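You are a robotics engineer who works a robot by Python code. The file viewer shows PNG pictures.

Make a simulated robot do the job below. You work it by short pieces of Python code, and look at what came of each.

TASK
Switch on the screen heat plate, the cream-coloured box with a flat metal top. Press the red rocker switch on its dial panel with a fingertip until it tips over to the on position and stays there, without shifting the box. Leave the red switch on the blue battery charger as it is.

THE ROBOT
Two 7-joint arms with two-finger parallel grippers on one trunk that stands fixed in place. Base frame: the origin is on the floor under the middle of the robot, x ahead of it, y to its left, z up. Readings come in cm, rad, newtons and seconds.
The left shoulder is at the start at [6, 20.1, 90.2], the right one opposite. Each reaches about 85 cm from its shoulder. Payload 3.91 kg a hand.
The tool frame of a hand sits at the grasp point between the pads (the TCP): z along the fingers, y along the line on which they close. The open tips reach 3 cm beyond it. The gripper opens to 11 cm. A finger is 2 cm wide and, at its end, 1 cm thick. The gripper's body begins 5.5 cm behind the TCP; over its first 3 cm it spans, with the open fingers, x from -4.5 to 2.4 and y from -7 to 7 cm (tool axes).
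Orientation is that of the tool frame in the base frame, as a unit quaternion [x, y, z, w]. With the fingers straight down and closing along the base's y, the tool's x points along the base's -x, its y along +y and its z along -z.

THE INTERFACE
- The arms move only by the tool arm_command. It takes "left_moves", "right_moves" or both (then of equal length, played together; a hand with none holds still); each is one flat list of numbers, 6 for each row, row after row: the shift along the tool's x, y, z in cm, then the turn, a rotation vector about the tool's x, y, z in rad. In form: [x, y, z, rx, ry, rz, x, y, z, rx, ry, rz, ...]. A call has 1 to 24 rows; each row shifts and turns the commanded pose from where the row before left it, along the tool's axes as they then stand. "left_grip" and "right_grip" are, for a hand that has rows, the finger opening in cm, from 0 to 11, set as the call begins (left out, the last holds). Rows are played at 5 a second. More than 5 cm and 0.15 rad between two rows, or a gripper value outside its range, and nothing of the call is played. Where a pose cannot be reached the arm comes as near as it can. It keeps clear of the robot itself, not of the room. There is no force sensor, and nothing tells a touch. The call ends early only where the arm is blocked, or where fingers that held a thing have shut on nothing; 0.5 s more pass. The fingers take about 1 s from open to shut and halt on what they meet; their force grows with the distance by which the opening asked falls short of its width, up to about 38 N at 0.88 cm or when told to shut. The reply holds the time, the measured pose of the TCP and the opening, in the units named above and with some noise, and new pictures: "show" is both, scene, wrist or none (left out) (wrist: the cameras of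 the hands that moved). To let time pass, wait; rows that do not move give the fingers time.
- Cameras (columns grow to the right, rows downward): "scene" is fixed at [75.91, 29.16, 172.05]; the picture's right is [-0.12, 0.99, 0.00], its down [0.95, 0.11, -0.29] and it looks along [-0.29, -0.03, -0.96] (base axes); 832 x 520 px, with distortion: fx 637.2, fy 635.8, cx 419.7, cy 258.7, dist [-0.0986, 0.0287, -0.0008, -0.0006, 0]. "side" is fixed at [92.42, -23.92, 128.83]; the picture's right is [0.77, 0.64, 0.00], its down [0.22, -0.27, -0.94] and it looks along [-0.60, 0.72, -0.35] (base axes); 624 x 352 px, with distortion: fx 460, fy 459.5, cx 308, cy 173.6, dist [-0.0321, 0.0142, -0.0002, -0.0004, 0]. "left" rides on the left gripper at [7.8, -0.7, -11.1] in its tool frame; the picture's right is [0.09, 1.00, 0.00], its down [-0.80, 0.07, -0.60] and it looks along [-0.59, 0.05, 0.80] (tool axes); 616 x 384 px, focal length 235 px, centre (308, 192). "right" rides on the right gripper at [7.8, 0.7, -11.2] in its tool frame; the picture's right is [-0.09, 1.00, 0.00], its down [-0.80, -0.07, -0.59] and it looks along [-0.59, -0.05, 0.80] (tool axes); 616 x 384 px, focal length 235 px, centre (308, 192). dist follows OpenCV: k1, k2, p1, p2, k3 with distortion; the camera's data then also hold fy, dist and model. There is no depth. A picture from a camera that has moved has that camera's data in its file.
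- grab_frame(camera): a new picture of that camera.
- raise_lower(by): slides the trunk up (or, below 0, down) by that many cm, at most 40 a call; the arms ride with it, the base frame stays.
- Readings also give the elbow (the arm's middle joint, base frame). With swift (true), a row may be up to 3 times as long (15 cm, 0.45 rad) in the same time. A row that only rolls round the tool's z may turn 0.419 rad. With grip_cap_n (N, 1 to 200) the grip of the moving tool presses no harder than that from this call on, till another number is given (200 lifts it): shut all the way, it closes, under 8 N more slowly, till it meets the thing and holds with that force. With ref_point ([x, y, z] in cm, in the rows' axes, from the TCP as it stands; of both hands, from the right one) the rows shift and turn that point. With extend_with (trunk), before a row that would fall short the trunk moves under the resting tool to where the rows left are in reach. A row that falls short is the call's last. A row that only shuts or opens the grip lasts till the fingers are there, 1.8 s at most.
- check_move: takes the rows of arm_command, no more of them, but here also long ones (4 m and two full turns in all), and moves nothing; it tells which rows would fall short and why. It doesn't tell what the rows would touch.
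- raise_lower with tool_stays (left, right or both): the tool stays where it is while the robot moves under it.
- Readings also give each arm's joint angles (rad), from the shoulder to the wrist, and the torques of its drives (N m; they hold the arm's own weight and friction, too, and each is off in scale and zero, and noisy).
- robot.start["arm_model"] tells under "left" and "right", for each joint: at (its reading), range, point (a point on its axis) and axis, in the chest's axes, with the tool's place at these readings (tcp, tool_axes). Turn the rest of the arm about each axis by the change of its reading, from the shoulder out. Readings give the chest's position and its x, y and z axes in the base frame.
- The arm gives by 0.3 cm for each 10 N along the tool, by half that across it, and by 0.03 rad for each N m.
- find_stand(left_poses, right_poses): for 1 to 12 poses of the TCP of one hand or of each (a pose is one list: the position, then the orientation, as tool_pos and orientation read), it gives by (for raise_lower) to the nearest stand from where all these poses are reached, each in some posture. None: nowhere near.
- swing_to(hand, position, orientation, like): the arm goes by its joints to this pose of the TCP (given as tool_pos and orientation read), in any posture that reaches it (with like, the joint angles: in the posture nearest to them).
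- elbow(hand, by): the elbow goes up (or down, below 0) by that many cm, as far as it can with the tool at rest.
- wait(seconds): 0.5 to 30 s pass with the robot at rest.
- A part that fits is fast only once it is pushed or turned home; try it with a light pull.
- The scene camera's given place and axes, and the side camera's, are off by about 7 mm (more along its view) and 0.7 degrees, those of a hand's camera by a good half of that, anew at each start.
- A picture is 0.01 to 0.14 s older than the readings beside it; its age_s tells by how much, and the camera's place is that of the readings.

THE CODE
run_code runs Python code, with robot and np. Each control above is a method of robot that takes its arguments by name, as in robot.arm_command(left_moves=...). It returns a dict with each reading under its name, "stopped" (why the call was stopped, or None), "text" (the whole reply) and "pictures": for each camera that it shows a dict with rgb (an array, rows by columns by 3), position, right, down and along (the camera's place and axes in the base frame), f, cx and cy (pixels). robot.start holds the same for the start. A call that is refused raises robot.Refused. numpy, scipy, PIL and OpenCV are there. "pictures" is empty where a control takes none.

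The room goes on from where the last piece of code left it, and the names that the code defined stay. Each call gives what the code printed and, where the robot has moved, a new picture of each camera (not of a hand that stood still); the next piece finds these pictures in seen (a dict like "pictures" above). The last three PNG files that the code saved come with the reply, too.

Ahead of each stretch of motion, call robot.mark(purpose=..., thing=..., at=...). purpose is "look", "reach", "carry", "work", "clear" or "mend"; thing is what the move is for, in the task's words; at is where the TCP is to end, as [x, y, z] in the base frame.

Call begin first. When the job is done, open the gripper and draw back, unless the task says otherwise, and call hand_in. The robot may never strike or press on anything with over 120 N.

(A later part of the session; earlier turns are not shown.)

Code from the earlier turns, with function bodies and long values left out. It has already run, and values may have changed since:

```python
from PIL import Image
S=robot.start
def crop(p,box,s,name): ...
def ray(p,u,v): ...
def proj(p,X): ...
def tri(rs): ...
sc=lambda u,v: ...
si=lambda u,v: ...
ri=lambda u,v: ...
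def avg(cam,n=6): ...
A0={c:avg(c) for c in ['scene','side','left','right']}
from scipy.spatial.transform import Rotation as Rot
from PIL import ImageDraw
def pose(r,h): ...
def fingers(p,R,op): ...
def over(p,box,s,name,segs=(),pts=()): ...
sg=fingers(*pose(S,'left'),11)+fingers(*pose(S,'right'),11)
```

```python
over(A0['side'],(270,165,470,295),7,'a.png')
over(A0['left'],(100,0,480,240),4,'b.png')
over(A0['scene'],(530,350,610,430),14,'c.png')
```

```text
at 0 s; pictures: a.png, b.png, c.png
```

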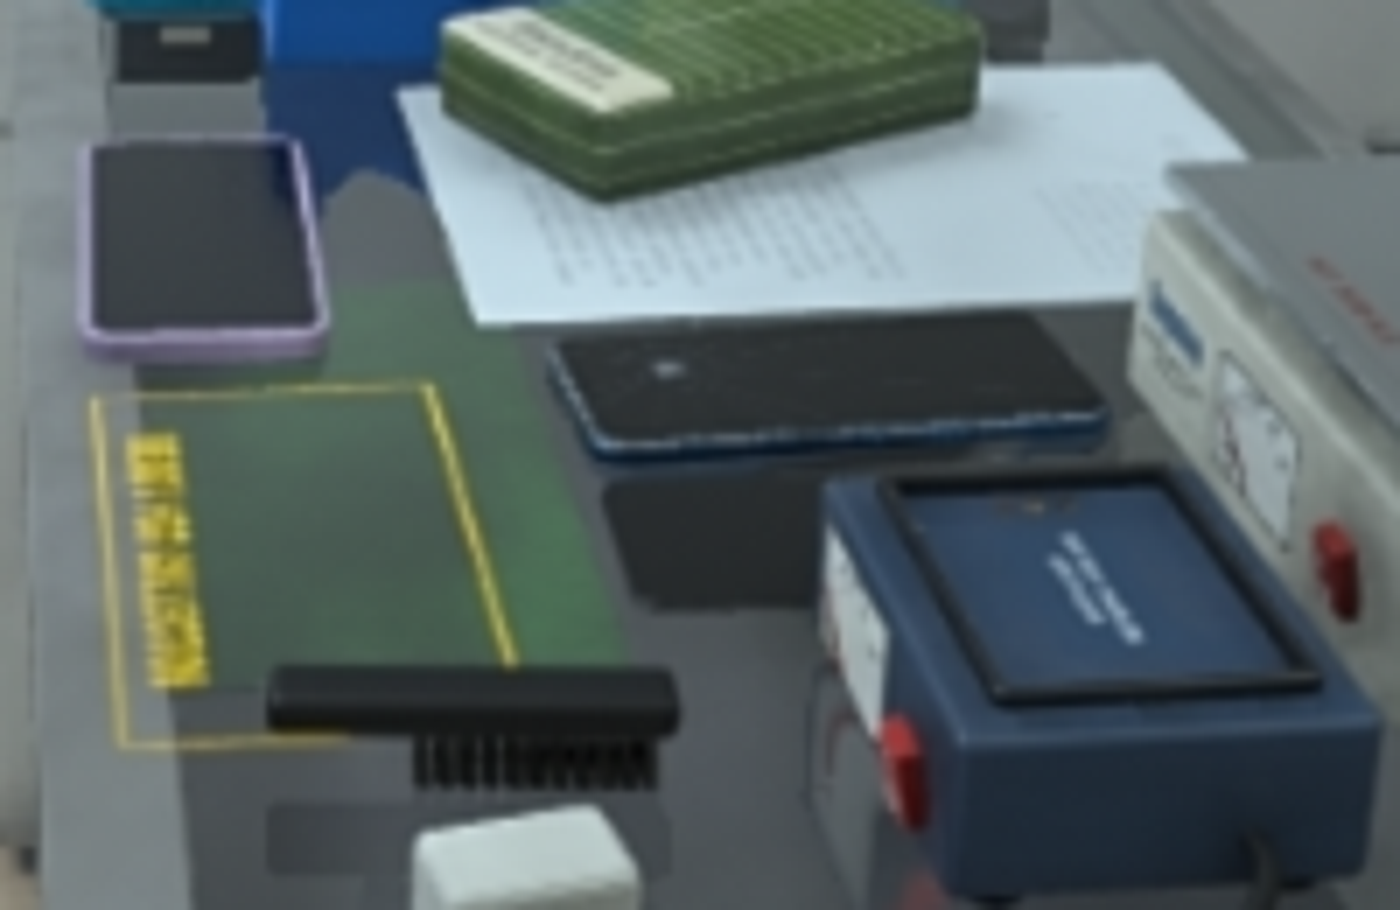

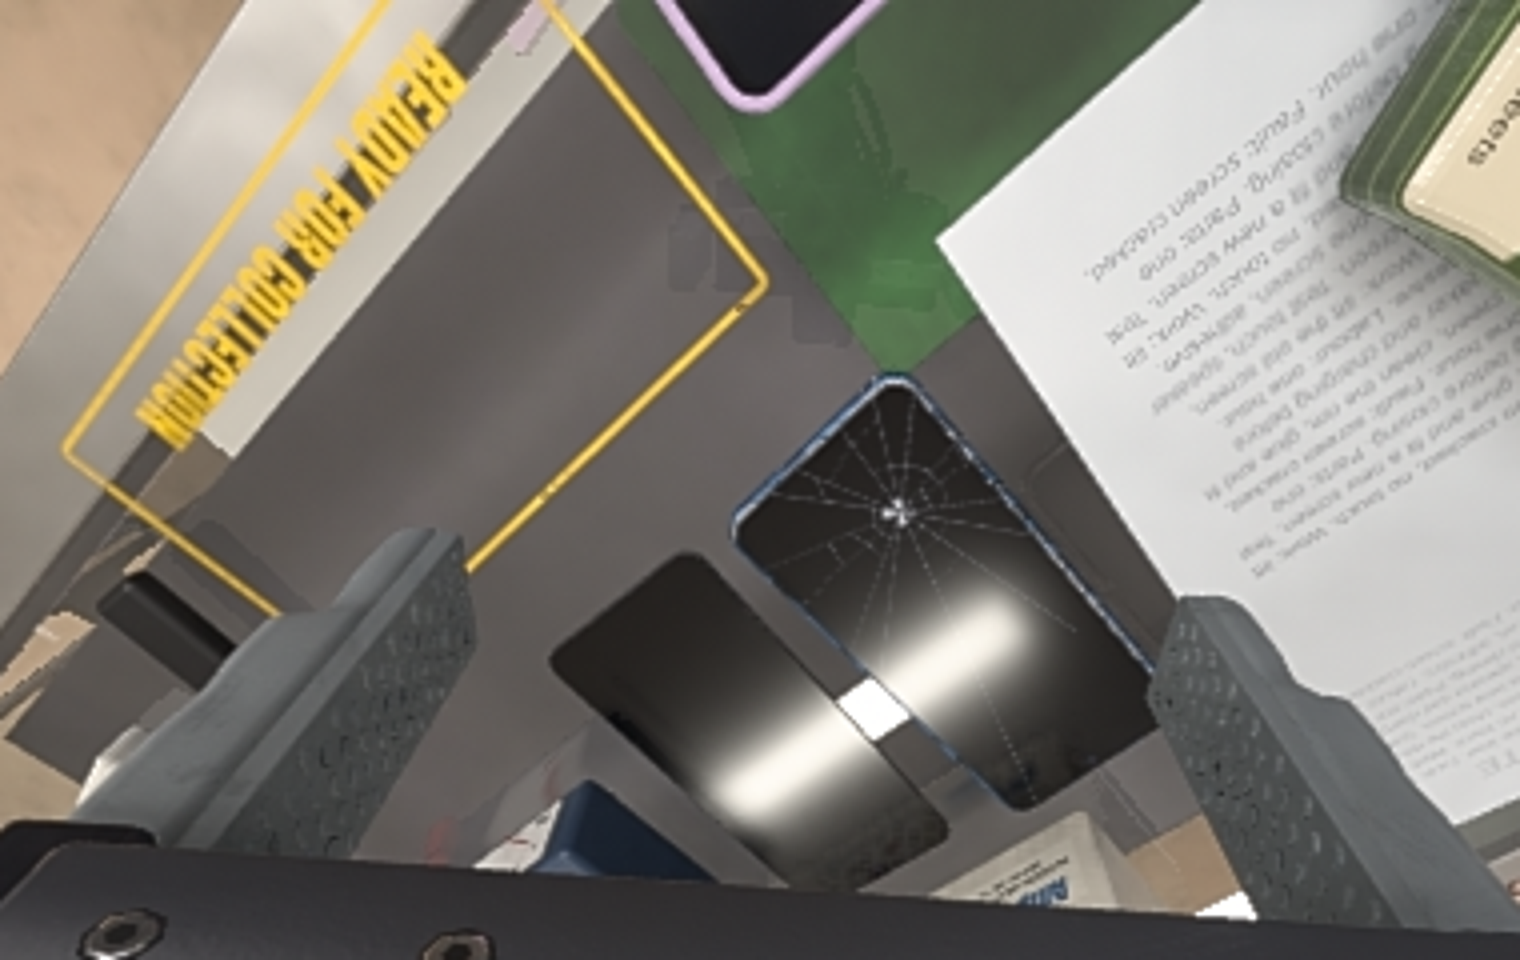

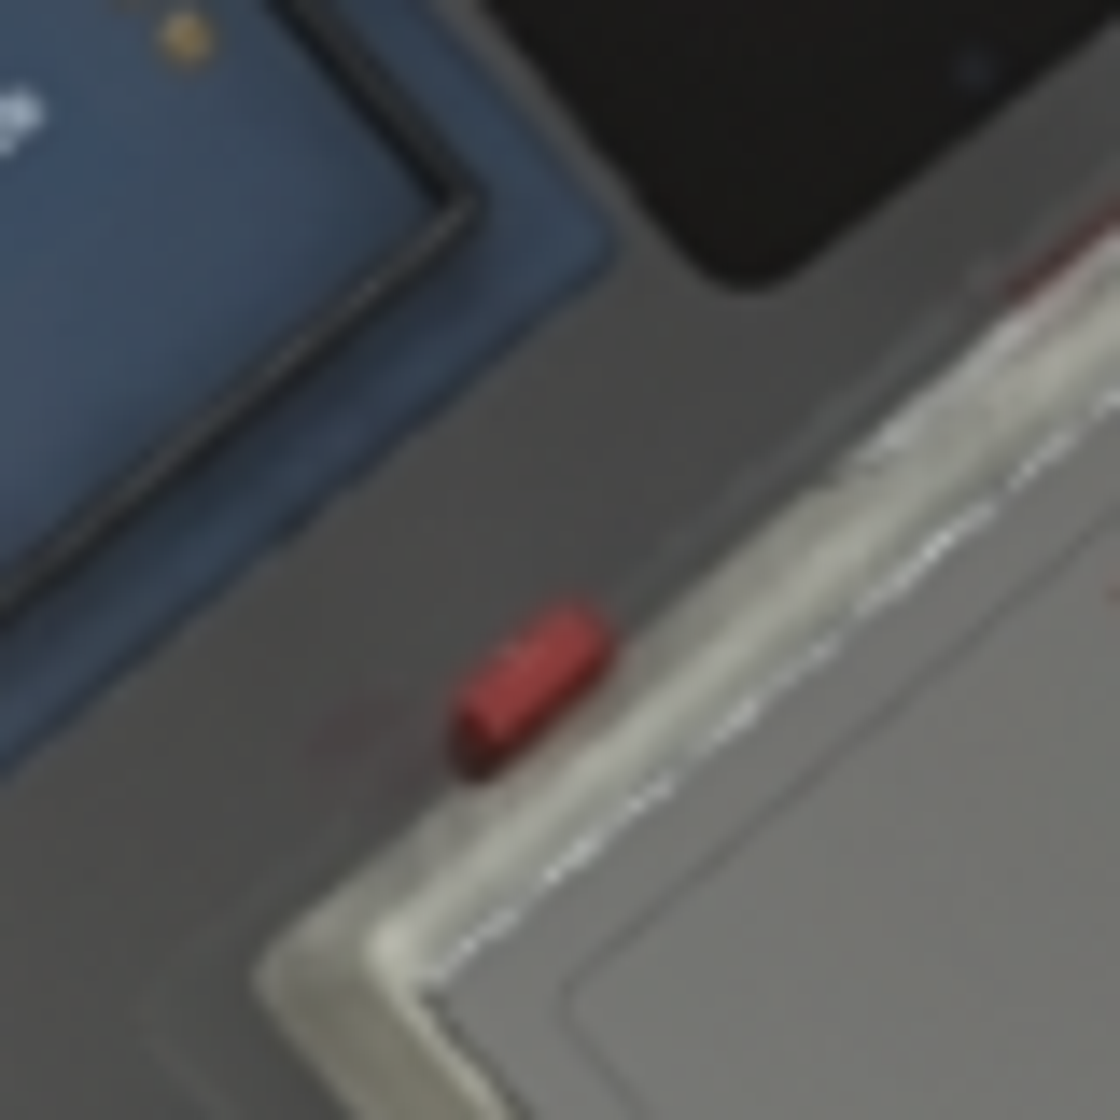

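```python
from scipy.optimize import least_squares
def px(x0,y0,s): return lambda u,v: np.array([x0+u/s-.5,y0+v/s-.5])
views={'scene':('scene',A0['scene']),'side':('side',A0['side']),'L0':('left',A0['left']),'R0':('right',A0['right'])}
obs=[]  # view, name or fixed point, uv, sigma
def add(view,f,d,s=.5):
    for k,v in d.items(): obs.append((view,k,f(*v),s))
add('scene',px(400,140,4),dict(Y1=(98,388),Y2=(493,92),Y3=(670,286),Y4=(272,596),PC=(790,263),CR=(785,438),G=(557,832),pFL=(1091,732)))
add('side',px(270,165,7),dict(Y1=(122,745),Y2=(94,400),Y3=(427,386),PC=(478,326),CR=(667,369),G=(1035,506),pFL=(1163,166),chsw=(900,730)))
add('L0',px(100,0,4),dict(Y1=(67,451),Y3=(765,284),PC=(936,241),CR=(897,512)))
add('R0',px(440,0,5),dict(Y1=(141,378),Y4=(297,592),G=(610,866),sw=(628,991),chsw=(261,906),pFR=(612,1117),dTR=(783,944)))
add('scene',px(530,350,14),dict(sw=(538,672),pFR=(420,988)))
add('side',px(435,215,16),dict(sw=(408,432),pFR=(668,296),dTR=(330,210)))
add('scene',px(440,290,4),dict(chsw=(100,257),pBR=(708,802),pBL=(1160,392)),.7)
add('side',px(380,170,6),dict(pBR=(953,363),pBL=(643,101)),.7)
add('R0',px(460,120,6),dict(pBR=(735,778)),1)
add('scene',px(440,290,4),dict(bFR=(462,515),cFR=(76,315),cBR=(254,546),cBL=(537,312),cFL=(350,92)),1.2)
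add('side',px(380,170,6),dict(bFR=(565,428),cFR=(168,607),cBR=(522,583),cFL=(50,383)),1.2)
add('R0',px(460,120,6),dict(bFR=(574,585),cFR=(162,447),cBR=(290,598),cBL=(744,362),cFL=(625,160)),1.2)
def addk(view,f,pR,l,s=.8):
    for t,uv in l: obs.append((view,pR[0]+pR[1]@np.array(t,float),f(*uv),s))
PL,PR=pose(S,'left'),pose(S,'right')
addk('L0',px(150,110,5),PL,[((1,-5.5,3),(328,118)),((-1,-5.5,3),(347,256)),((1,5.5,3),(1226,195)),((-1,5.5,3),(1185,325))],1.2)
addk('R0',px(150,110,5),PR,[((1,-5.5,3),(380,196)),((-1,-5.5,3),(419,318)),((1,5.5,3),(1212,130)),((-1,5.5,3),(1196,258))],1.2)
addk('scene',px(400,140,4),PL,[((-1,6,3),(1017,236))])
addk('scene',px(130,70,6),PR,[((-1,-6,3),(255,430)),((-1,6,3),(860,491))])
addk('side',px(70,120,5),PR,[((-1,5.5,3),(597,257)),((1,5.5,3),(555,243)),((-1,6.5,3),(627,247)),((-1,-5.5,3),(181,391))])
addk('side',px(70,120,5),PL,[((-1,-5.5,3),(1320,203)),((1,-6.5,3),(1268,200))])
cams=['scene','side','left','right']
def corr(p,c):
    B=np.c_[p['right'],p['down'],p['along']]; q=dict(p)
    U,_,Vt=np.linalg.svd(B); B=U@Vt
    q['position']=p['position']+B@c[:3]; B2=B@Rot.from_rotvec(c[3:]).as_matrix()
    q['right'],q['down'],q['along']=B2.T; return q
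def bundle(show=True):
    global C,W
    names=sorted({o[1] for o in obs if isinstance(o[1],str)})
    x0=np.concatenate([np.zeros(24)]+[tri([ray(views[o[0]][1],*o[2]) for o in obs if isinstance(o[1],str) and o[1]==k])[0] for k in names])
    def un(x): return dict(zip(cams,x[:24].reshape(4,6))),dict(zip(names,x[24:].reshape(-1,3)))
    def res(x):
        C,W=un(x); V={k:corr(v[1],C[v[0]]) for k,v in views.items()}
        r=[(proj(V[v],W[k] if isinstance(k,str) else k)[0]-uv)/s for v,k,uv,s in obs]
        for c in cams:
            r.append(C[c]/(np.array([.5,.5,.9,.009,.009,.009]) if c in('scene','side') else np.array([.3,.3,.5,.005,.005,.005])))
        for g in (['Y1','Y2','Y3','Y4','PC'],['pFL','pFR','pBL','pBR'],['cFL','cFR','cBL','cBR']):
            z=np.array([W[k][2] for k in g]); r.append((z-z.mean())/.05)
        return np.concatenate(r)
    o=least_squares(res,x0,loss='soft_l1',x_scale='jac'); C,W=un(o.x)
    sd=un(np.sqrt(np.diag(np.linalg.inv(o.jac.T@o.jac))))[1]
    if show:
        for c in cams: print(c,C[c][:3],np.degrees(C[c][3:]))
        for k in names: print(k,W[k],sd[k])
        r=res(o.x)[:2*len(obs)].reshape(-1,2); print('rms',np.sqrt((r**2).mean()))
        for ob,q in zip(obs,r):
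            if abs(q).max()>1.7: print(ob[0],ob[1],q)
bundle()
e=W['pFL']-W['pFR']+W['pBL']-W['pBR']; e[2]=0; e/=np.linalg.norm(e); up=np.array([0,0,1.]); n=np.cross(e,up)
F=np.array([n,e,up]); print(n,e)
for k in W: print(k,F@(W[k]-W['sw']))
```

```text
scene [-0.1  -0.19 -1.47] [ 0.15 -0.27  0.09]
side [-0.04  0.38 -0.44] [-0.14 -0.33  0.25]
left [0.35 0.24 1.04] [-0.14 -0.03 -0.39]
right [-0.26  0.57  0.01] [ 0.03  0.04 -0.15]
CR [44.91 50.79 85.56] [0.08 0.08 0.14]
G [61.09 42.76 89.76] [0.09 0.1  0.15]
PC [37.7  50.91 84.85] [0.09 0.09 0.13]
Y1 [45.69 25.64 84.86] [0.09 0.07 0.12]
Y2 [31.95 39.25 84.85] [0.12 0.1  0.13]
Y3 [39.15 46.43 84.85] [0.08 0.08 0.12]
Y4 [52.8  32.76 84.85] [0.09 0.08 0.12]
bFR [70.1 45.3 91. ] [0.13 0.18 0.24]
cBL [63.14 47.63 89.43] [0.15 0.17 0.18]
cBR [71.69 38.91 89.43] [0.14 0.17 0.18]
cFL [56.35 40.88 89.44] [0.14 0.15 0.17]
cFR [64.93 32.42 89.43] [0.14 0.15 0.17]
chsw [62.81 33.11 88.49] [0.1  0.1  0.17]
dTR [64.84 50.34 89.8 ] [0.11 0.18 0.2 ]
pBL [64.04 67.32 92.36] [0.13 0.17 0.18]
pBR [78.05 53.18 92.37] [0.11 0.16 0.18]
pFL [56.28 59.66 92.36] [0.1  0.13 0.17]
pFR [70.33 45.56 92.36] [0.1  0.12 0.17]
sw [67.16 47.14 89.07] [0.1  0.12 0.18]
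rms 0.44558006710861064
R0 Y1 [-0.12 -1.7 ]
[ 0.71  0.7  -0.  ] [-0.7   0.71  0.  ]
CR [-13.21  18.27  -3.52]
G [-7.4   1.17  0.69]
PC [-18.25  23.44  -4.22]
Y1 [-30.39  -0.12  -4.21]
Y2 [-30.54  19.22  -4.22]
Y3 [-20.37  19.24  -4.22]
Y4 [-20.32  -0.08  -4.23]
bFR [ 0.79 -3.38  1.92]
cBL [-2.51  3.19  0.36]
cBR [-2.59 -9.03  0.36]
cFL [-12.08   3.18   0.36]
cFR [-11.96  -8.87   0.36]
chsw [-12.98  -6.88  -0.58]
dTR [0.61 3.91 0.72]
pBL [12.01 16.51  3.29]
pBR [11.98 -3.39  3.3 ]
pFL [ 1.1  16.55  3.29]
pFR [ 1.14 -3.35  3.28]
sw [0. 0. 0.]
at 0 s; pictures: none, as the robot has not moved
```

```python
a=np.radians(28)
zt=np.sin(a)*n-np.cos(a)*up; yt=np.cos(a)*n+np.sin(a)*up; xt=np.cross(yt,zt)
Rg=np.c_[xt,yt,zt]; qg=Rot.from_matrix(Rg).as_quat()
LEAD=np.array([0,-5.5,3.])
def tcp_for(loc): return W['sw']+F.T@np.array(loc,float)-Rg@LEAD
hov=tcp_for([-1.6,0,3.0]); fin=tcp_for([0.15,0,-0.25])
print(xt,hov,fin,qg)
print(robot.find_stand(left_poses=[list(hov)+list(qg),list(fin)+list(qg)])['text'])
def rows_from(p,R,poses):
    out=[]
    for p2,R2 in poses:
        out+=list(R.T@(p2-p))+list(Rot.from_matrix(R.T@R2).as_rotvec()); p,R=p2,R2
    return [float(x) for x in out]
print(robot.check_move(left_moves=rows_from(*PL,[(hov,Rg),(fin,Rg)]))['text'])
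for by in (0,5,10,15): print(by,[np.linalg.norm(p-20.5*zt-[6,20.1,90.2+by]) for p in (hov,fin)])
```

```text
[-0.7   0.71  0.  ] [68.47 48.44 97.3 ] [69.72 49.68 94.05] [0.37 0.9  0.22 0.09]
by: 20.0
every row is in reach
0 [np.float64(64.78147332924851), np.float64(65.0983893141999)]
5 [np.float64(63.00482492343159), np.float64(63.58670433531892)]
10 [np.float64(61.58389919903089), np.float64(62.43987223842947)]
15 [np.float64(60.543747137755915), np.float64(61.678248370681914)]
at 0 s; pictures: scene, side
```

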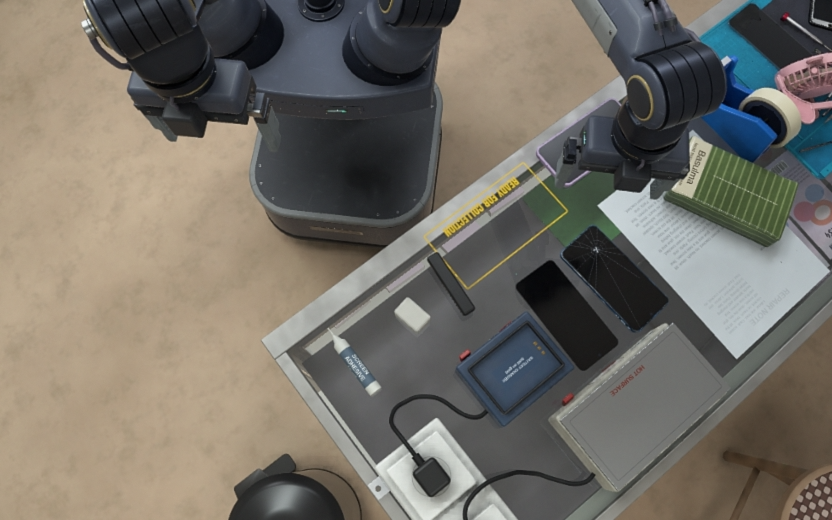

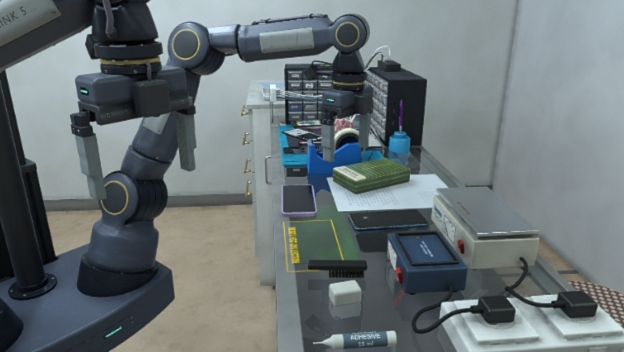

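```python
from scipy.spatial.transform import Slerp
robot.mark(purpose='reach',thing='red rocker switch of the screen heat plate',at=[float(x) for x in hov])
r=robot.raise_lower(by=18,tool_stays='left'); print(r['text'])
p0,R0=pose(r,'left')
assert r['stopped'] is None and np.linalg.norm(p0-PL[0])<2
N=12; sl=Slerp([0,1],Rot.from_matrix([R0,Rg]))
c1=p0+np.array([10,0,0.5]); c2=hov-7*zt
ps=[]
for i in range(1,N+1):
    t=i/N; s=t*t*(3-2*t)
    ps.append(((1-s)**3*p0+3*(1-s)**2*s*c1+3*(1-s)*s*s*c2+s**3*hov, sl(min(1,s*1.04)).as_matrix()))
rows=rows_from(p0,R0,ps)
print(min(min(q[2] for sg_ in fingers(p,R,11) for q in sg_) for p,R in ps))
ck=robot.check_move(left_moves=rows)['text']; print(ck)
assert 'every row' in ck
r=robot.arm_command(left_moves=rows); print(r['text']); print(hov,qg)
cmd=(hov.copy(),Rg.copy())
```

```text
time_s: 3.4
left_tool_pos: [41.49, 48.31, 102.98]
left_orientation: [0.0, 1.0, -0.001, -0.001]
left_opening: 11.01
left_joint angles: [0.45, 0.33, -0.119, 1.497, -0.283, 1.143, -0.463]
left_joint torques: [-3.32, -13.72, 1.59, -6.02, -0.06, 0.09, 0.05]
left_elbow: [15.85, 35.58, 136.09]
right_tool_pos: [44.48, 2.16, 129.36]
right_orientation: [0.0, 1.0, -0.002, -0.001]
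right_opening: 10.99
right_joint angles: [-0.801, 0.688, -0.147, 0.703, -0.194, 1.97, 0.621]
right_joint torques: [-4.04, -11.64, 0.72, -5.96, 0.03, 0.07, -0.03]
right_elbow: [21.11, -14.7, 137.75]
trunk travel left (down, up): [-52.6, 6.4]
chest position: [0.16, 0.18, 108.17]
chest axes: [[1.0, 0.0, -0.0017], [0.0, 1.0, -0.0012], [0.0017, 0.0012, 1.0]]
91.60229871729392
every row is in reach
time_s: 6.8
left_tool_pos: [68.32, 48.21, 97.51]
left_orientation: [0.372, 0.896, 0.225, 0.095]
left_opening: 11.01
left_joint angles: [0.281, 0.934, -0.052, 0.819, -0.627, 0.885, -0.871]
left_joint torques: [-6.52, -19.89, 0.83, -6.22, -0.41, -0.35, 0.05]
left_elbow: [32.07, 34.18, 124.52]
right_tool_pos: [44.47, 2.16, 129.38]
right_orientation: [0.0, 1.0, -0.002, -0.001]
right_opening: 10.99
right_joint angles: [-0.803, 0.688, -0.147, 0.705, -0.194, 1.972, 0.623]
right_joint torques: [-4.01, -12.29, 0.49, -5.78, 0.06, -0.04, -0.02]
right_elbow: [21.11, -14.7, 137.75]
left joints allow a turn about the tool's z of: [2.269, -4.363]
trunk travel left (down, up): [-52.6, 6.4]
chest position: [0.15, 0.16, 108.06]
chest axes: [[1.0, 0.0, -0.0024], [0.0, 1.0, -0.0011], [0.0024, 0.0011, 1.0]]
[68.47 48.44 97.3 ] [0.37 0.9  0.22 0.09]
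at 7 s; pictures: scene, right, left, side
```

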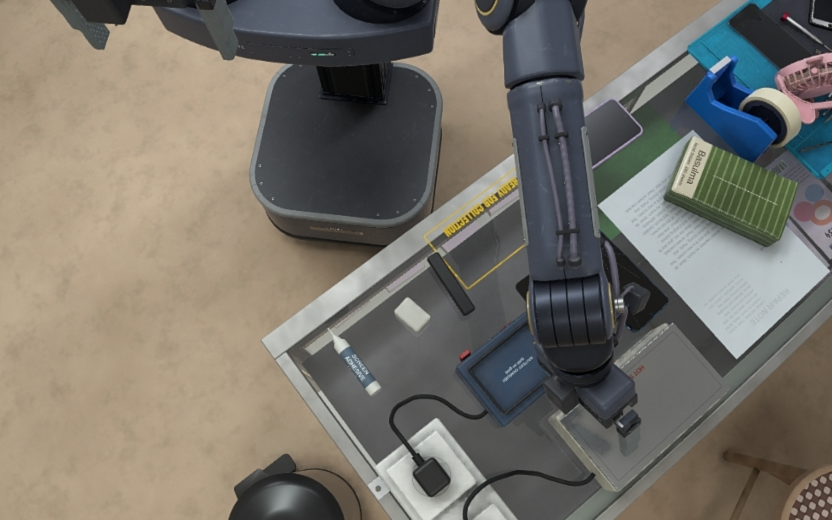

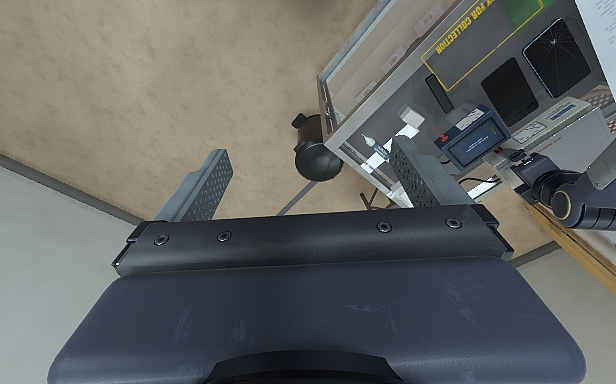

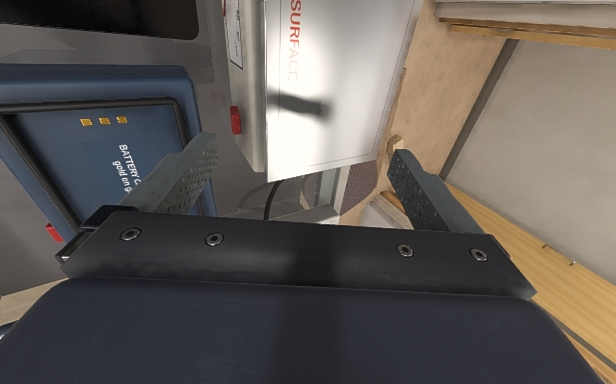

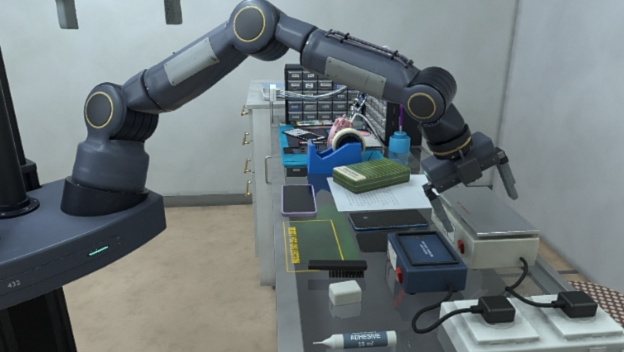

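```python
g=robot.grab_frame(camera='left'); print(g['text'])
A1={c:avg(c) for c in ['side','left','scene']}
P1=pose(r,'left')
def cam(p,c): return corr(p,C[c])
sg=fingers(*P1,11)
over(cam(A1['left'],'left'),(60,30,300,200),6,'a.png',sg,W.values())
over(cam(A1['side'],'side'),(410,170,530,275),10,'b.png',sg,W.values())
over(cam(A1['scene'],'scene'),(520,360,650,460),8,'c.png',sg,W.values())
print(A1['left']['position'],seen['left']['position'])
```

```text
taken
[ 58.54  49.53 107.04] [ 58.54  49.53 107.04]
at 7 s; pictures: a.png, b.png, c.png
```

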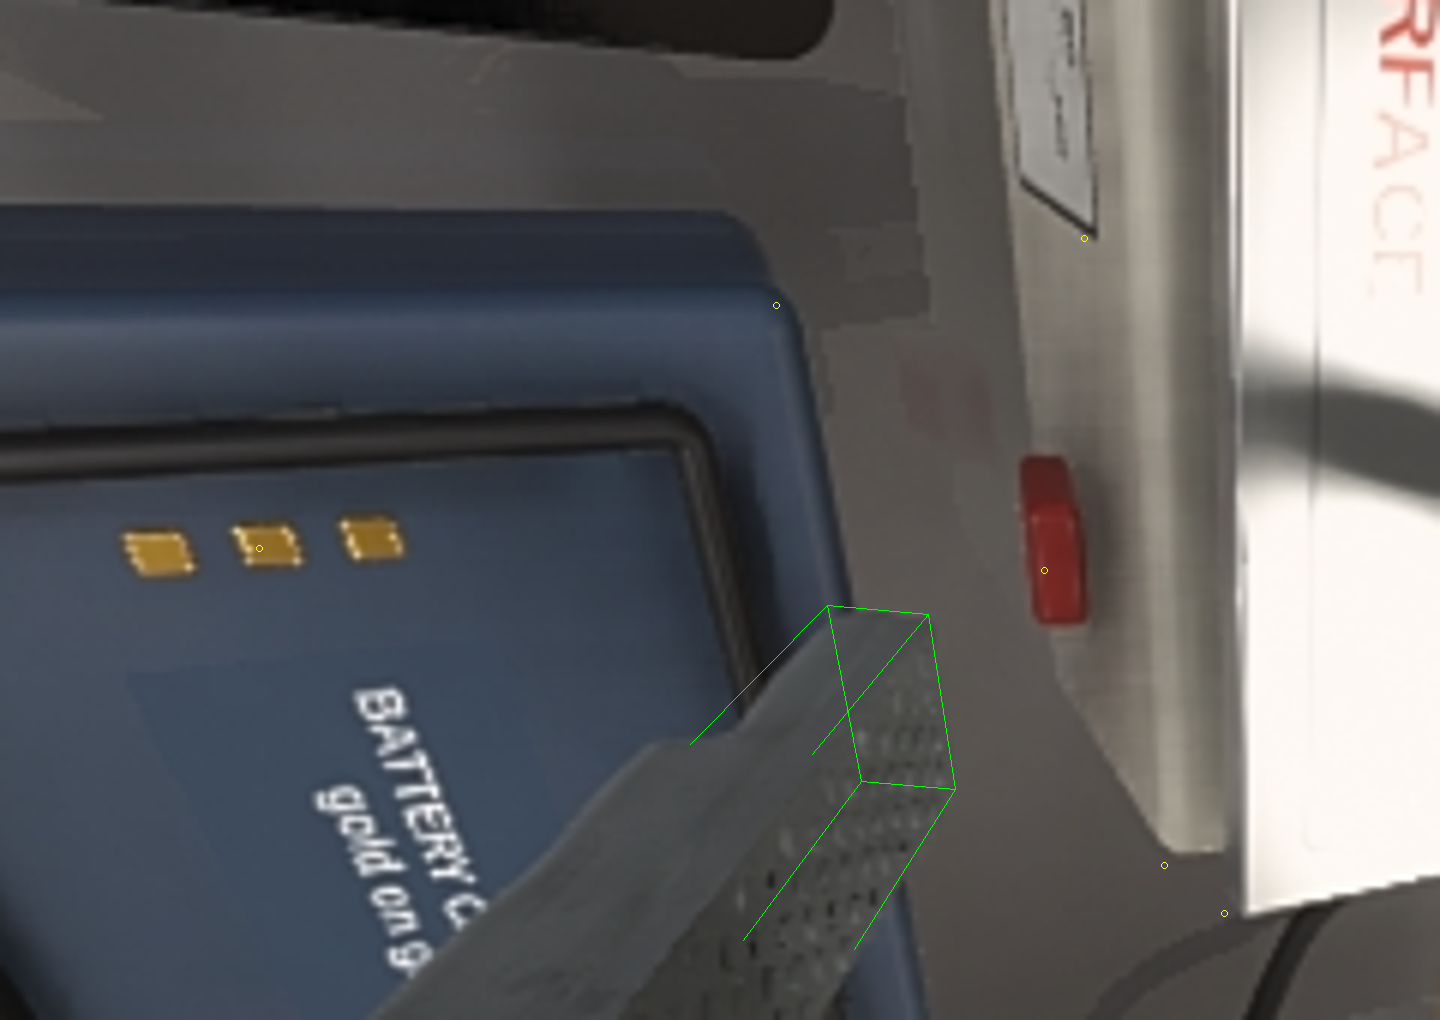

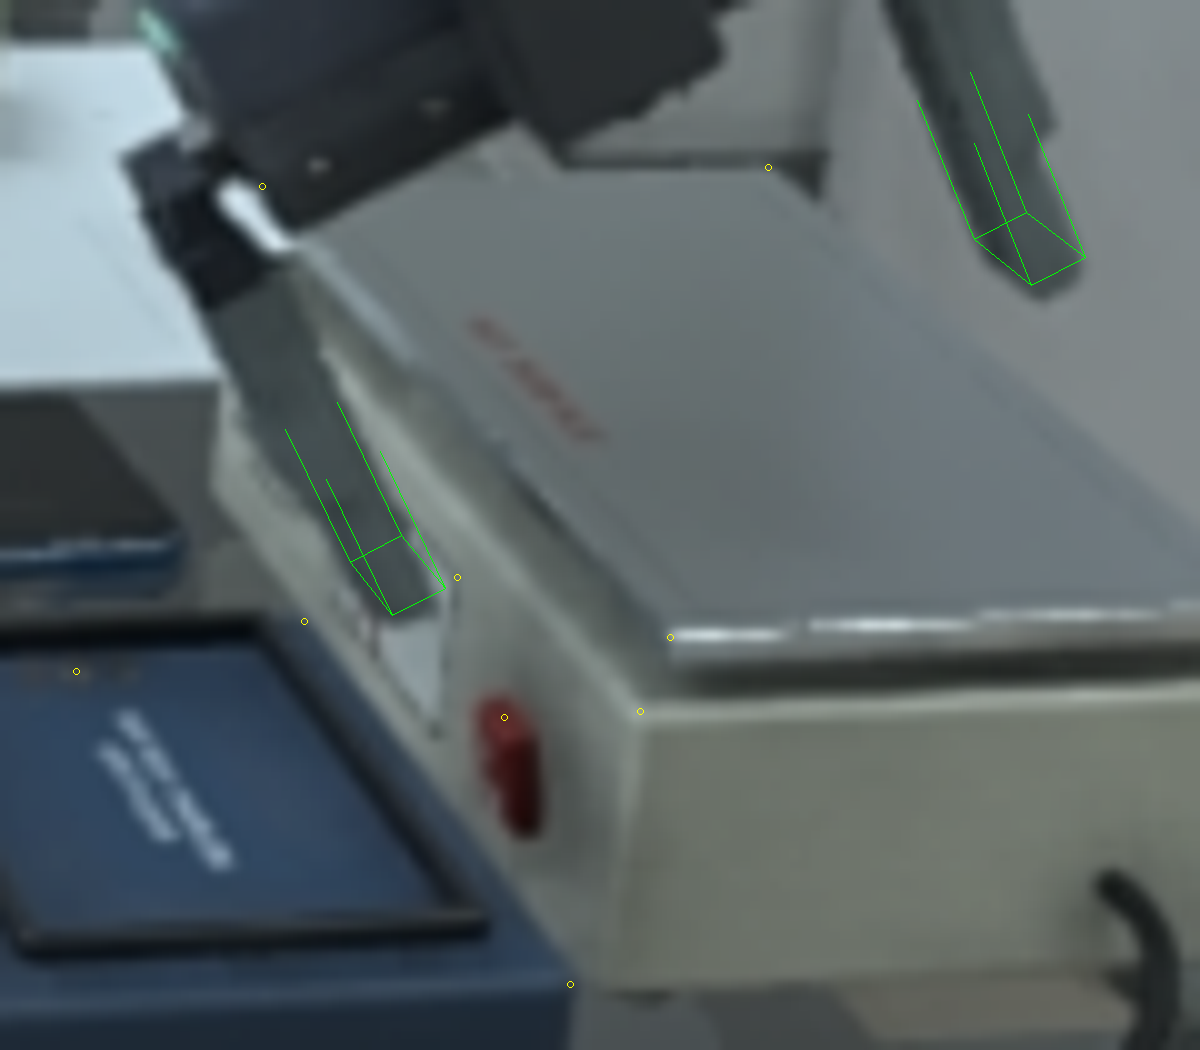

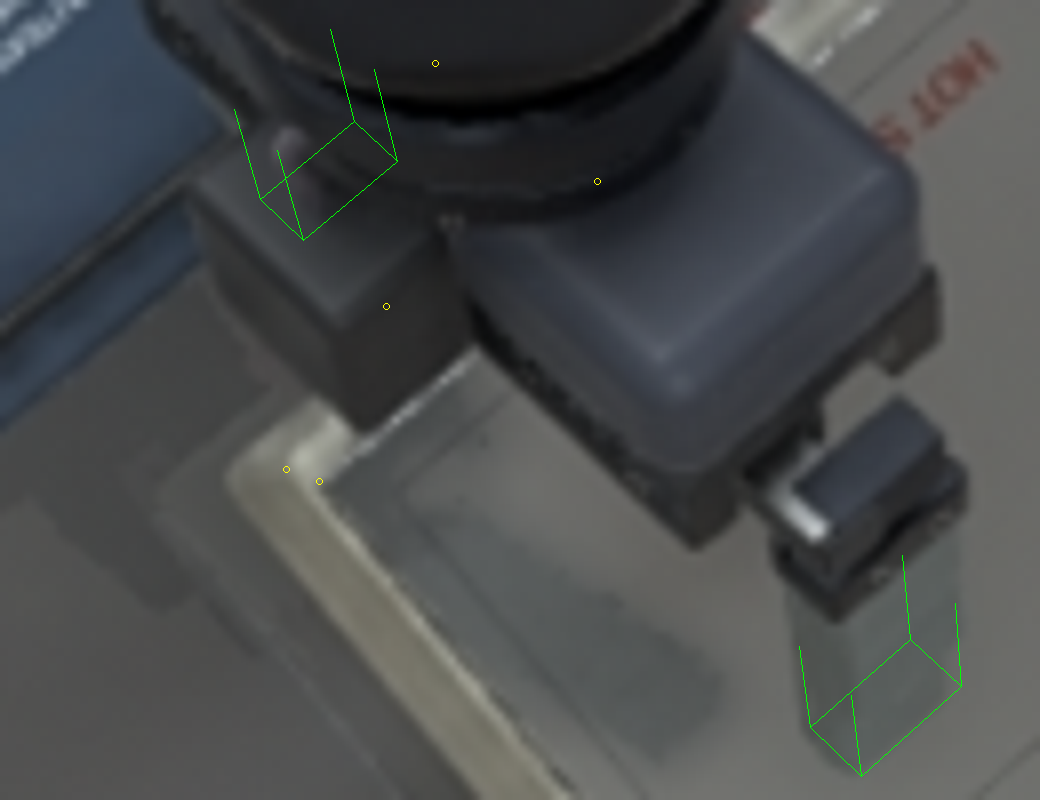

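```python
views['L1']=('left',A1['left'])
add('L1',px(60,30,6),dict(G=(267,545),sw=(1057,563),dTR=(1096,237),pFR=(1244,917)),.5)
add('L1',px(60,30,6),dict(cBL=(780,305),bFR=(1172,848)),1.5)
add('L1',px(60,30,6),dict(dBR=(1021,181)),.5); add('side',px(435,215,16),dict(dBR=(298,455)),.5)
addk('side',px(410,170,10),P1,[((-1,-6,3),(424,612)),((-1,6,3),(1064,290))],.5)
addk('scene',px(520,360,8),P1,[((-1,6.5,3),(858,779))],.8)
addk('L1',px(60,30,6),P1,[((1,-5.5,3),(935,620)),((-1,-5.5,3),(957,787))],1)
bundle()
e=W['pFL']-W['pFR']+W['pBL']-W['pBR']; e[2]=0; e/=np.linalg.norm(e); n=np.cross(e,up); F=np.array([n,e,up])
loc=lambda X:F@(X-W['sw'])
for k in W: print(k,loc(W[k]))
print('lead',loc(P1[0]+P1[1]@LEAD))
def onplane(p,uv,ax,val):
    o,d=ray(p,*uv); o=loc(o); d=F@d; return o+d*(val-o[ax])/d[ax]
Lc=cam(A1['left'],'left'); f=px(60,30,6)
for uv in [(1026,505),(1074,503),(1037,624),(1086,622)]: print('top',onplane(Lc,f(*uv),2,0))
for uv in [(1020,458),(1064,456)]: print('bot',onplane(Lc,f(*uv),1,0.7))
print('charger back',onplane(Lc,f(850,600),2,0.2),onplane(Lc,f(920,980),2,0.2))
Sc=cam(A0['side'],'side'); f=px(435,215,16)
for uv in [(403,472),(457,455),(413,622),(464,614)]: print('side',onplane(Sc,f(*uv),1,-0.7))
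```

```text
scene [ 0.09 -0.32 -1.54] [ 0.05 -0.36 -0.03]
side [-0.07  0.25 -0.38] [-0.19 -0.33 -0.03]
left [0.28 0.21 0.97] [-0.3   0.08 -0.41]
right [-0.31  0.54 -0.01] [-0.12  0.2  -0.15]
CR [44.92 50.79 85.68] [0.08 0.08 0.13]
G [61.06 42.83 89.89] [0.05 0.05 0.08]
PC [37.72 50.89 84.94] [0.08 0.08 0.11]
Y1 [45.73 25.67 84.95] [0.08 0.07 0.1 ]
Y2 [32.   39.24 84.93] [0.11 0.1  0.11]
Y3 [39.17 46.42 84.94] [0.08 0.07 0.11]
Y4 [52.83 32.82 84.94] [0.07 0.08 0.1 ]
bFR [70.03 45.47 91.04] [0.1  0.11 0.15]
cBL [63.09 47.66 89.6 ] [0.08 0.08 0.13]
cBR [71.68 39.   89.59] [0.13 0.15 0.13]
cFL [56.35 40.93 89.59] [0.13 0.13 0.13]
cFR [64.93 32.49 89.59] [0.13 0.13 0.13]
chsw [62.82 33.18 88.62] [0.08 0.09 0.14]
dBR [64.81 50.38 86.74] [0.06 0.06 0.12]
dTR [64.82 50.39 89.99] [0.05 0.05 0.11]
pBL [63.99 67.32 92.59] [0.1  0.13 0.09]
pBR [77.99 53.25 92.6 ] [0.08 0.11 0.09]
pFL [56.26 59.65 92.58] [0.08 0.09 0.09]
pFR [70.37 45.65 92.58] [0.06 0.05 0.07]
sw [67.14 47.27 89.19] [0.05 0.05 0.09]
rms 0.5155663398569778
CR [-13.21  18.21  -3.51]
G [-7.44  1.16  0.7 ]
PC [-18.23  23.38  -4.25]
Y1 [-30.42  -0.11  -4.24]
Y2 [-30.51  19.19  -4.26]
Y3 [-20.37  19.19  -4.25]
Y4 [-20.34  -0.08  -4.25]
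bFR [ 0.77 -3.32  1.85]
cBL [-2.59  3.13  0.4 ]
cBR [-2.65 -9.06  0.4 ]
cFL [-12.12   3.15   0.4 ]
cFR [-12.02  -8.89   0.4 ]
chsw [-13.03  -6.89  -0.57]
dBR [ 0.55  3.85 -2.45]
dTR [0.56 3.84 0.8 ]
pBL [11.96 16.39  3.39]
pBR [11.9  -3.46  3.41]
pFL [ 1.07 16.44  3.39]
pFR [ 1.13 -3.43  3.39]
sw [0. 0. 0.]
lead [-1.93 -0.18  3.07]
top [-0.29  0.76  0.  ]
top [0.29 0.74 0.  ]
top [-0.31 -0.76  0.  ]
top [ 0.31 -0.8   0.  ]
bot [ 0.09  0.7  -1.93]
bot [ 0.66  0.7  -1.91]
charger back [-2.45 -0.12  0.2 ] [-2.47 -5.72  0.2 ]
side [-0.34 -0.7  -0.1 ]
side [ 0.25 -0.7   0.08]
side [ 0.   -0.7  -1.99]
side [ 0.57 -0.7  -1.92]
at 7 s; pictures: none, as the robot has not moved
```

```python
def go(d_loc,N):
    R=pose(r,'left')[1]; d=R.T@(F.T@np.array(d_loc,float))
    t=np.linspace(0,1,N+1); s=np.diff(t*t*(3-2*t))
    return [float(x) for k in s for x in list(d*k)+[0,0,0]]
def lead(r): 
    p,R=pose(r,'left'); return loc(p+R@LEAD)
tgt=np.array([-0.6,0,-0.33])
robot.mark(purpose='reach',thing='red rocker switch of the screen heat plate',at=[float(x) for x in tcp_for(tgt)])
r=robot.arm_command(left_moves=go(tgt-lead(r),6)); print(r['text']); print(lead(r))
A2={c:avg(c) for c in ['side','left']}
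sg=fingers(*pose(r,'left'),11)
over(cam(A2['left'],'left'),(130,70,310,210),7,'a.png',sg,W.values())
over(cam(A2['side'],'side'),(435,215,495,280),16,'b.png',sg,W.values())
over(cam(A2['side'],'side'),(435,215,495,280),16,'c.png')
```

```text
time_s: 8.4
left_tool_pos: [69.01, 49.33, 93.98]
left_orientation: [0.371, 0.897, 0.224, 0.092]
left_opening: 11.0
left_joint angles: [0.316, 1.012, -0.051, 0.763, -0.621, 0.85, -0.887]
left_joint torques: [-6.58, -20.38, 0.9, -5.8, -0.39, -0.45, 0.07]
left_elbow: [32.9, 34.82, 122.04]
right_tool_pos: [44.48, 2.17, 129.37]
right_orientation: [0.0, 1.0, -0.002, -0.001]
right_opening: 10.99
right_joint angles: [-0.803, 0.686, -0.147, 0.707, -0.194, 1.97, 0.623]
right_joint torques: [-3.99, -12.02, 0.6, -6.15, 0.03, 0.06, -0.03]
right_elbow: [21.11, -14.7, 137.75]
left joints allow a turn about the tool's z of: [2.269, -4.363]
trunk travel left (down, up): [-52.6, 6.4]
chest position: [0.16, 0.17, 108.06]
chest axes: [[1.0, 0.0, -0.0025], [0.0, 1.0, -0.0012], [0.0025, 0.0012, 1.0]]
[-0.67  0.13 -0.44]
at 8 s; pictures: scene, left, side, a.png, b.png, c.png
```

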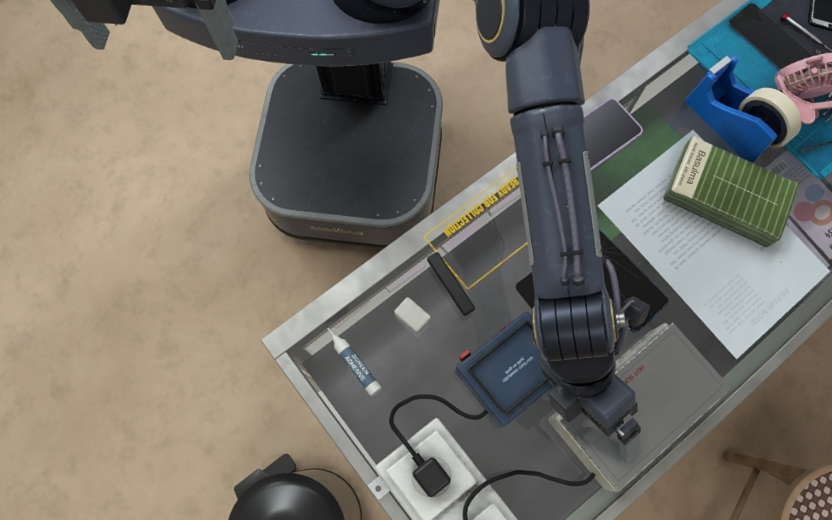

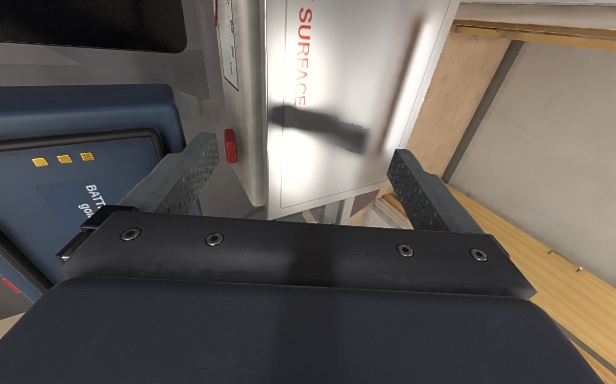

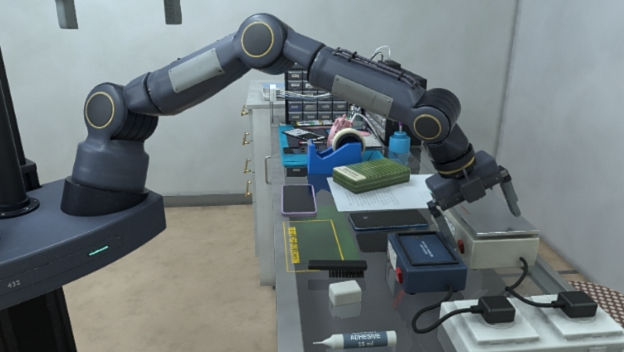

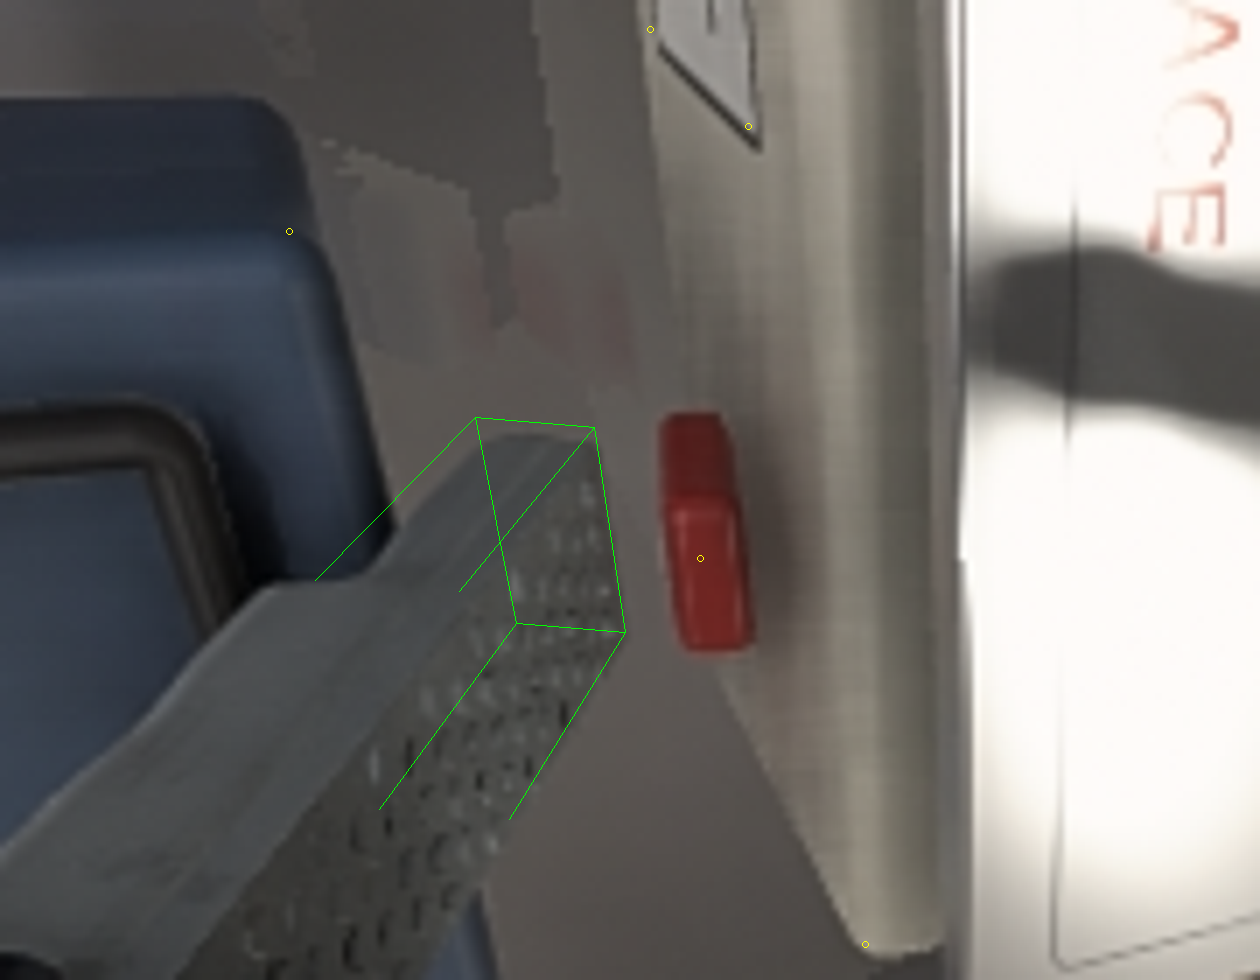

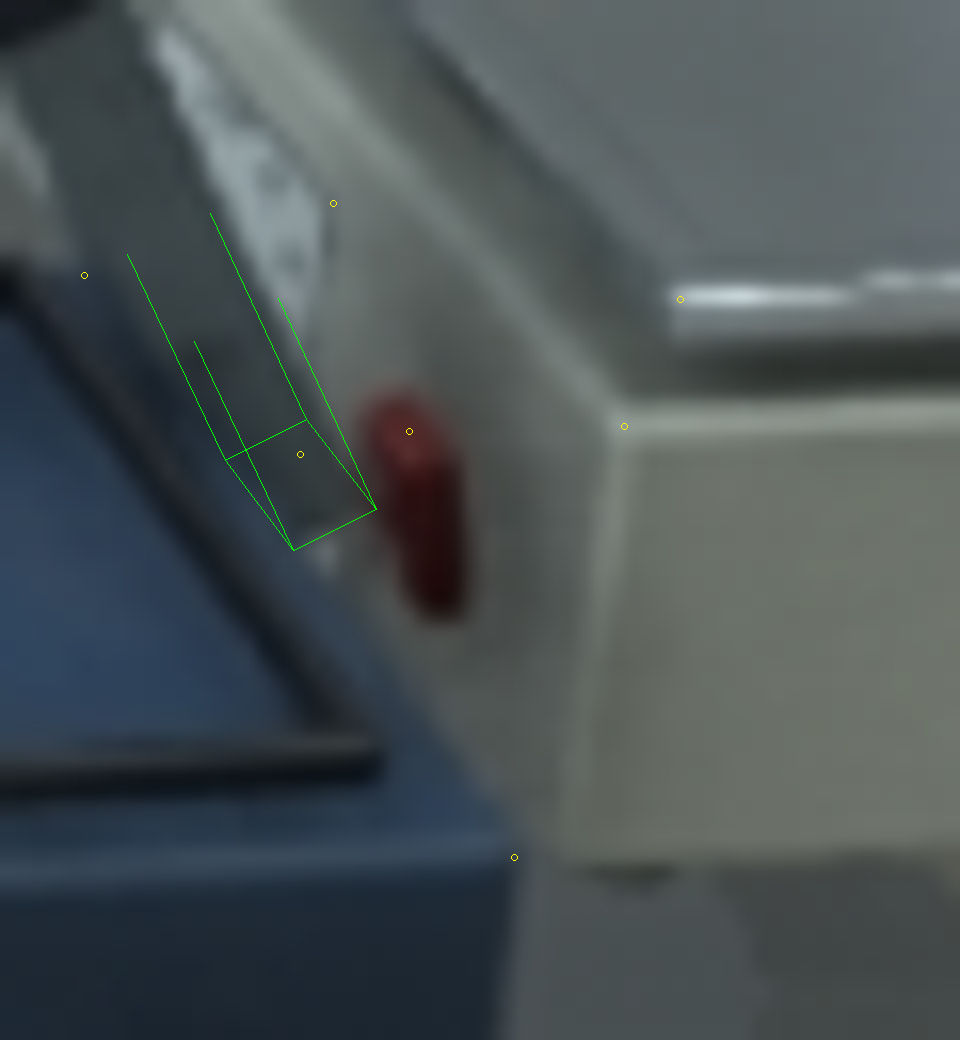

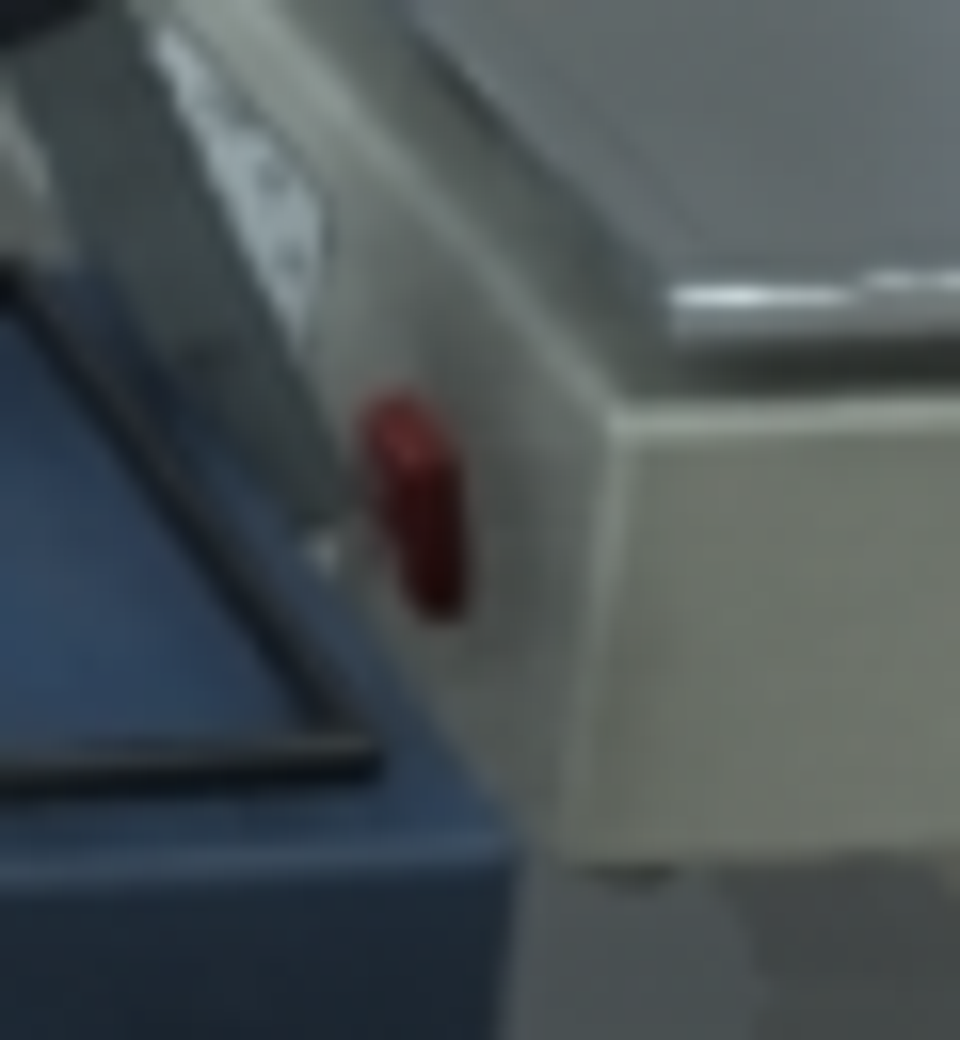

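```python
d=np.array([0.75,0,0.02])
robot.mark(purpose='work',thing='red rocker switch of the screen heat plate',at=[float(x) for x in np.array(r['left_tool_pos'])+F.T@d])
r=robot.arm_command(left_moves=go(d,5)); print(r['text']); print(lead(r))
A3={c:avg(c) for c in ['side','left']}
over(A3['left'],(130,70,310,210),7,'a.png')
over(A3['side'],(435,215,495,280),16,'b.png')
```

```text
time_s: 9.6
left_tool_pos: [69.56, 49.74, 94.14]
left_orientation: [0.373, 0.897, 0.22, 0.091]
left_opening: 11.01
left_joint angles: [0.326, 1.047, -0.033, 0.682, -0.604, 0.899, -0.927]
left_joint torques: [-5.34, -20.96, 0.43, -8.01, -0.78, -1.45, 0.07]
left_elbow: [33.86, 34.84, 120.72]
right_tool_pos: [44.46, 2.12, 129.38]
right_orientation: [0.0, 1.0, -0.002, -0.001]
right_opening: 10.99
right_joint angles: [-0.803, 0.688, -0.147, 0.703, -0.194, 1.972, 0.623]
right_joint torques: [-3.63, -11.53, 0.58, -6.04, 0.03, 0.03, -0.03]
right_elbow: [21.11, -14.7, 137.75]
left joints allow a turn about the tool's z of: [2.094, -4.189]
trunk travel left (down, up): [-52.6, 6.4]
chest position: [0.1, 0.11, 108.06]
chest axes: [[1.0, -0.0001, -0.002], [0.0, 1.0, -0.0007], [0.002, 0.0007, 1.0]]
[-0.04  0.05 -0.25]
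at 10 s; pictures: scene, left, side, a.png, b.png
```

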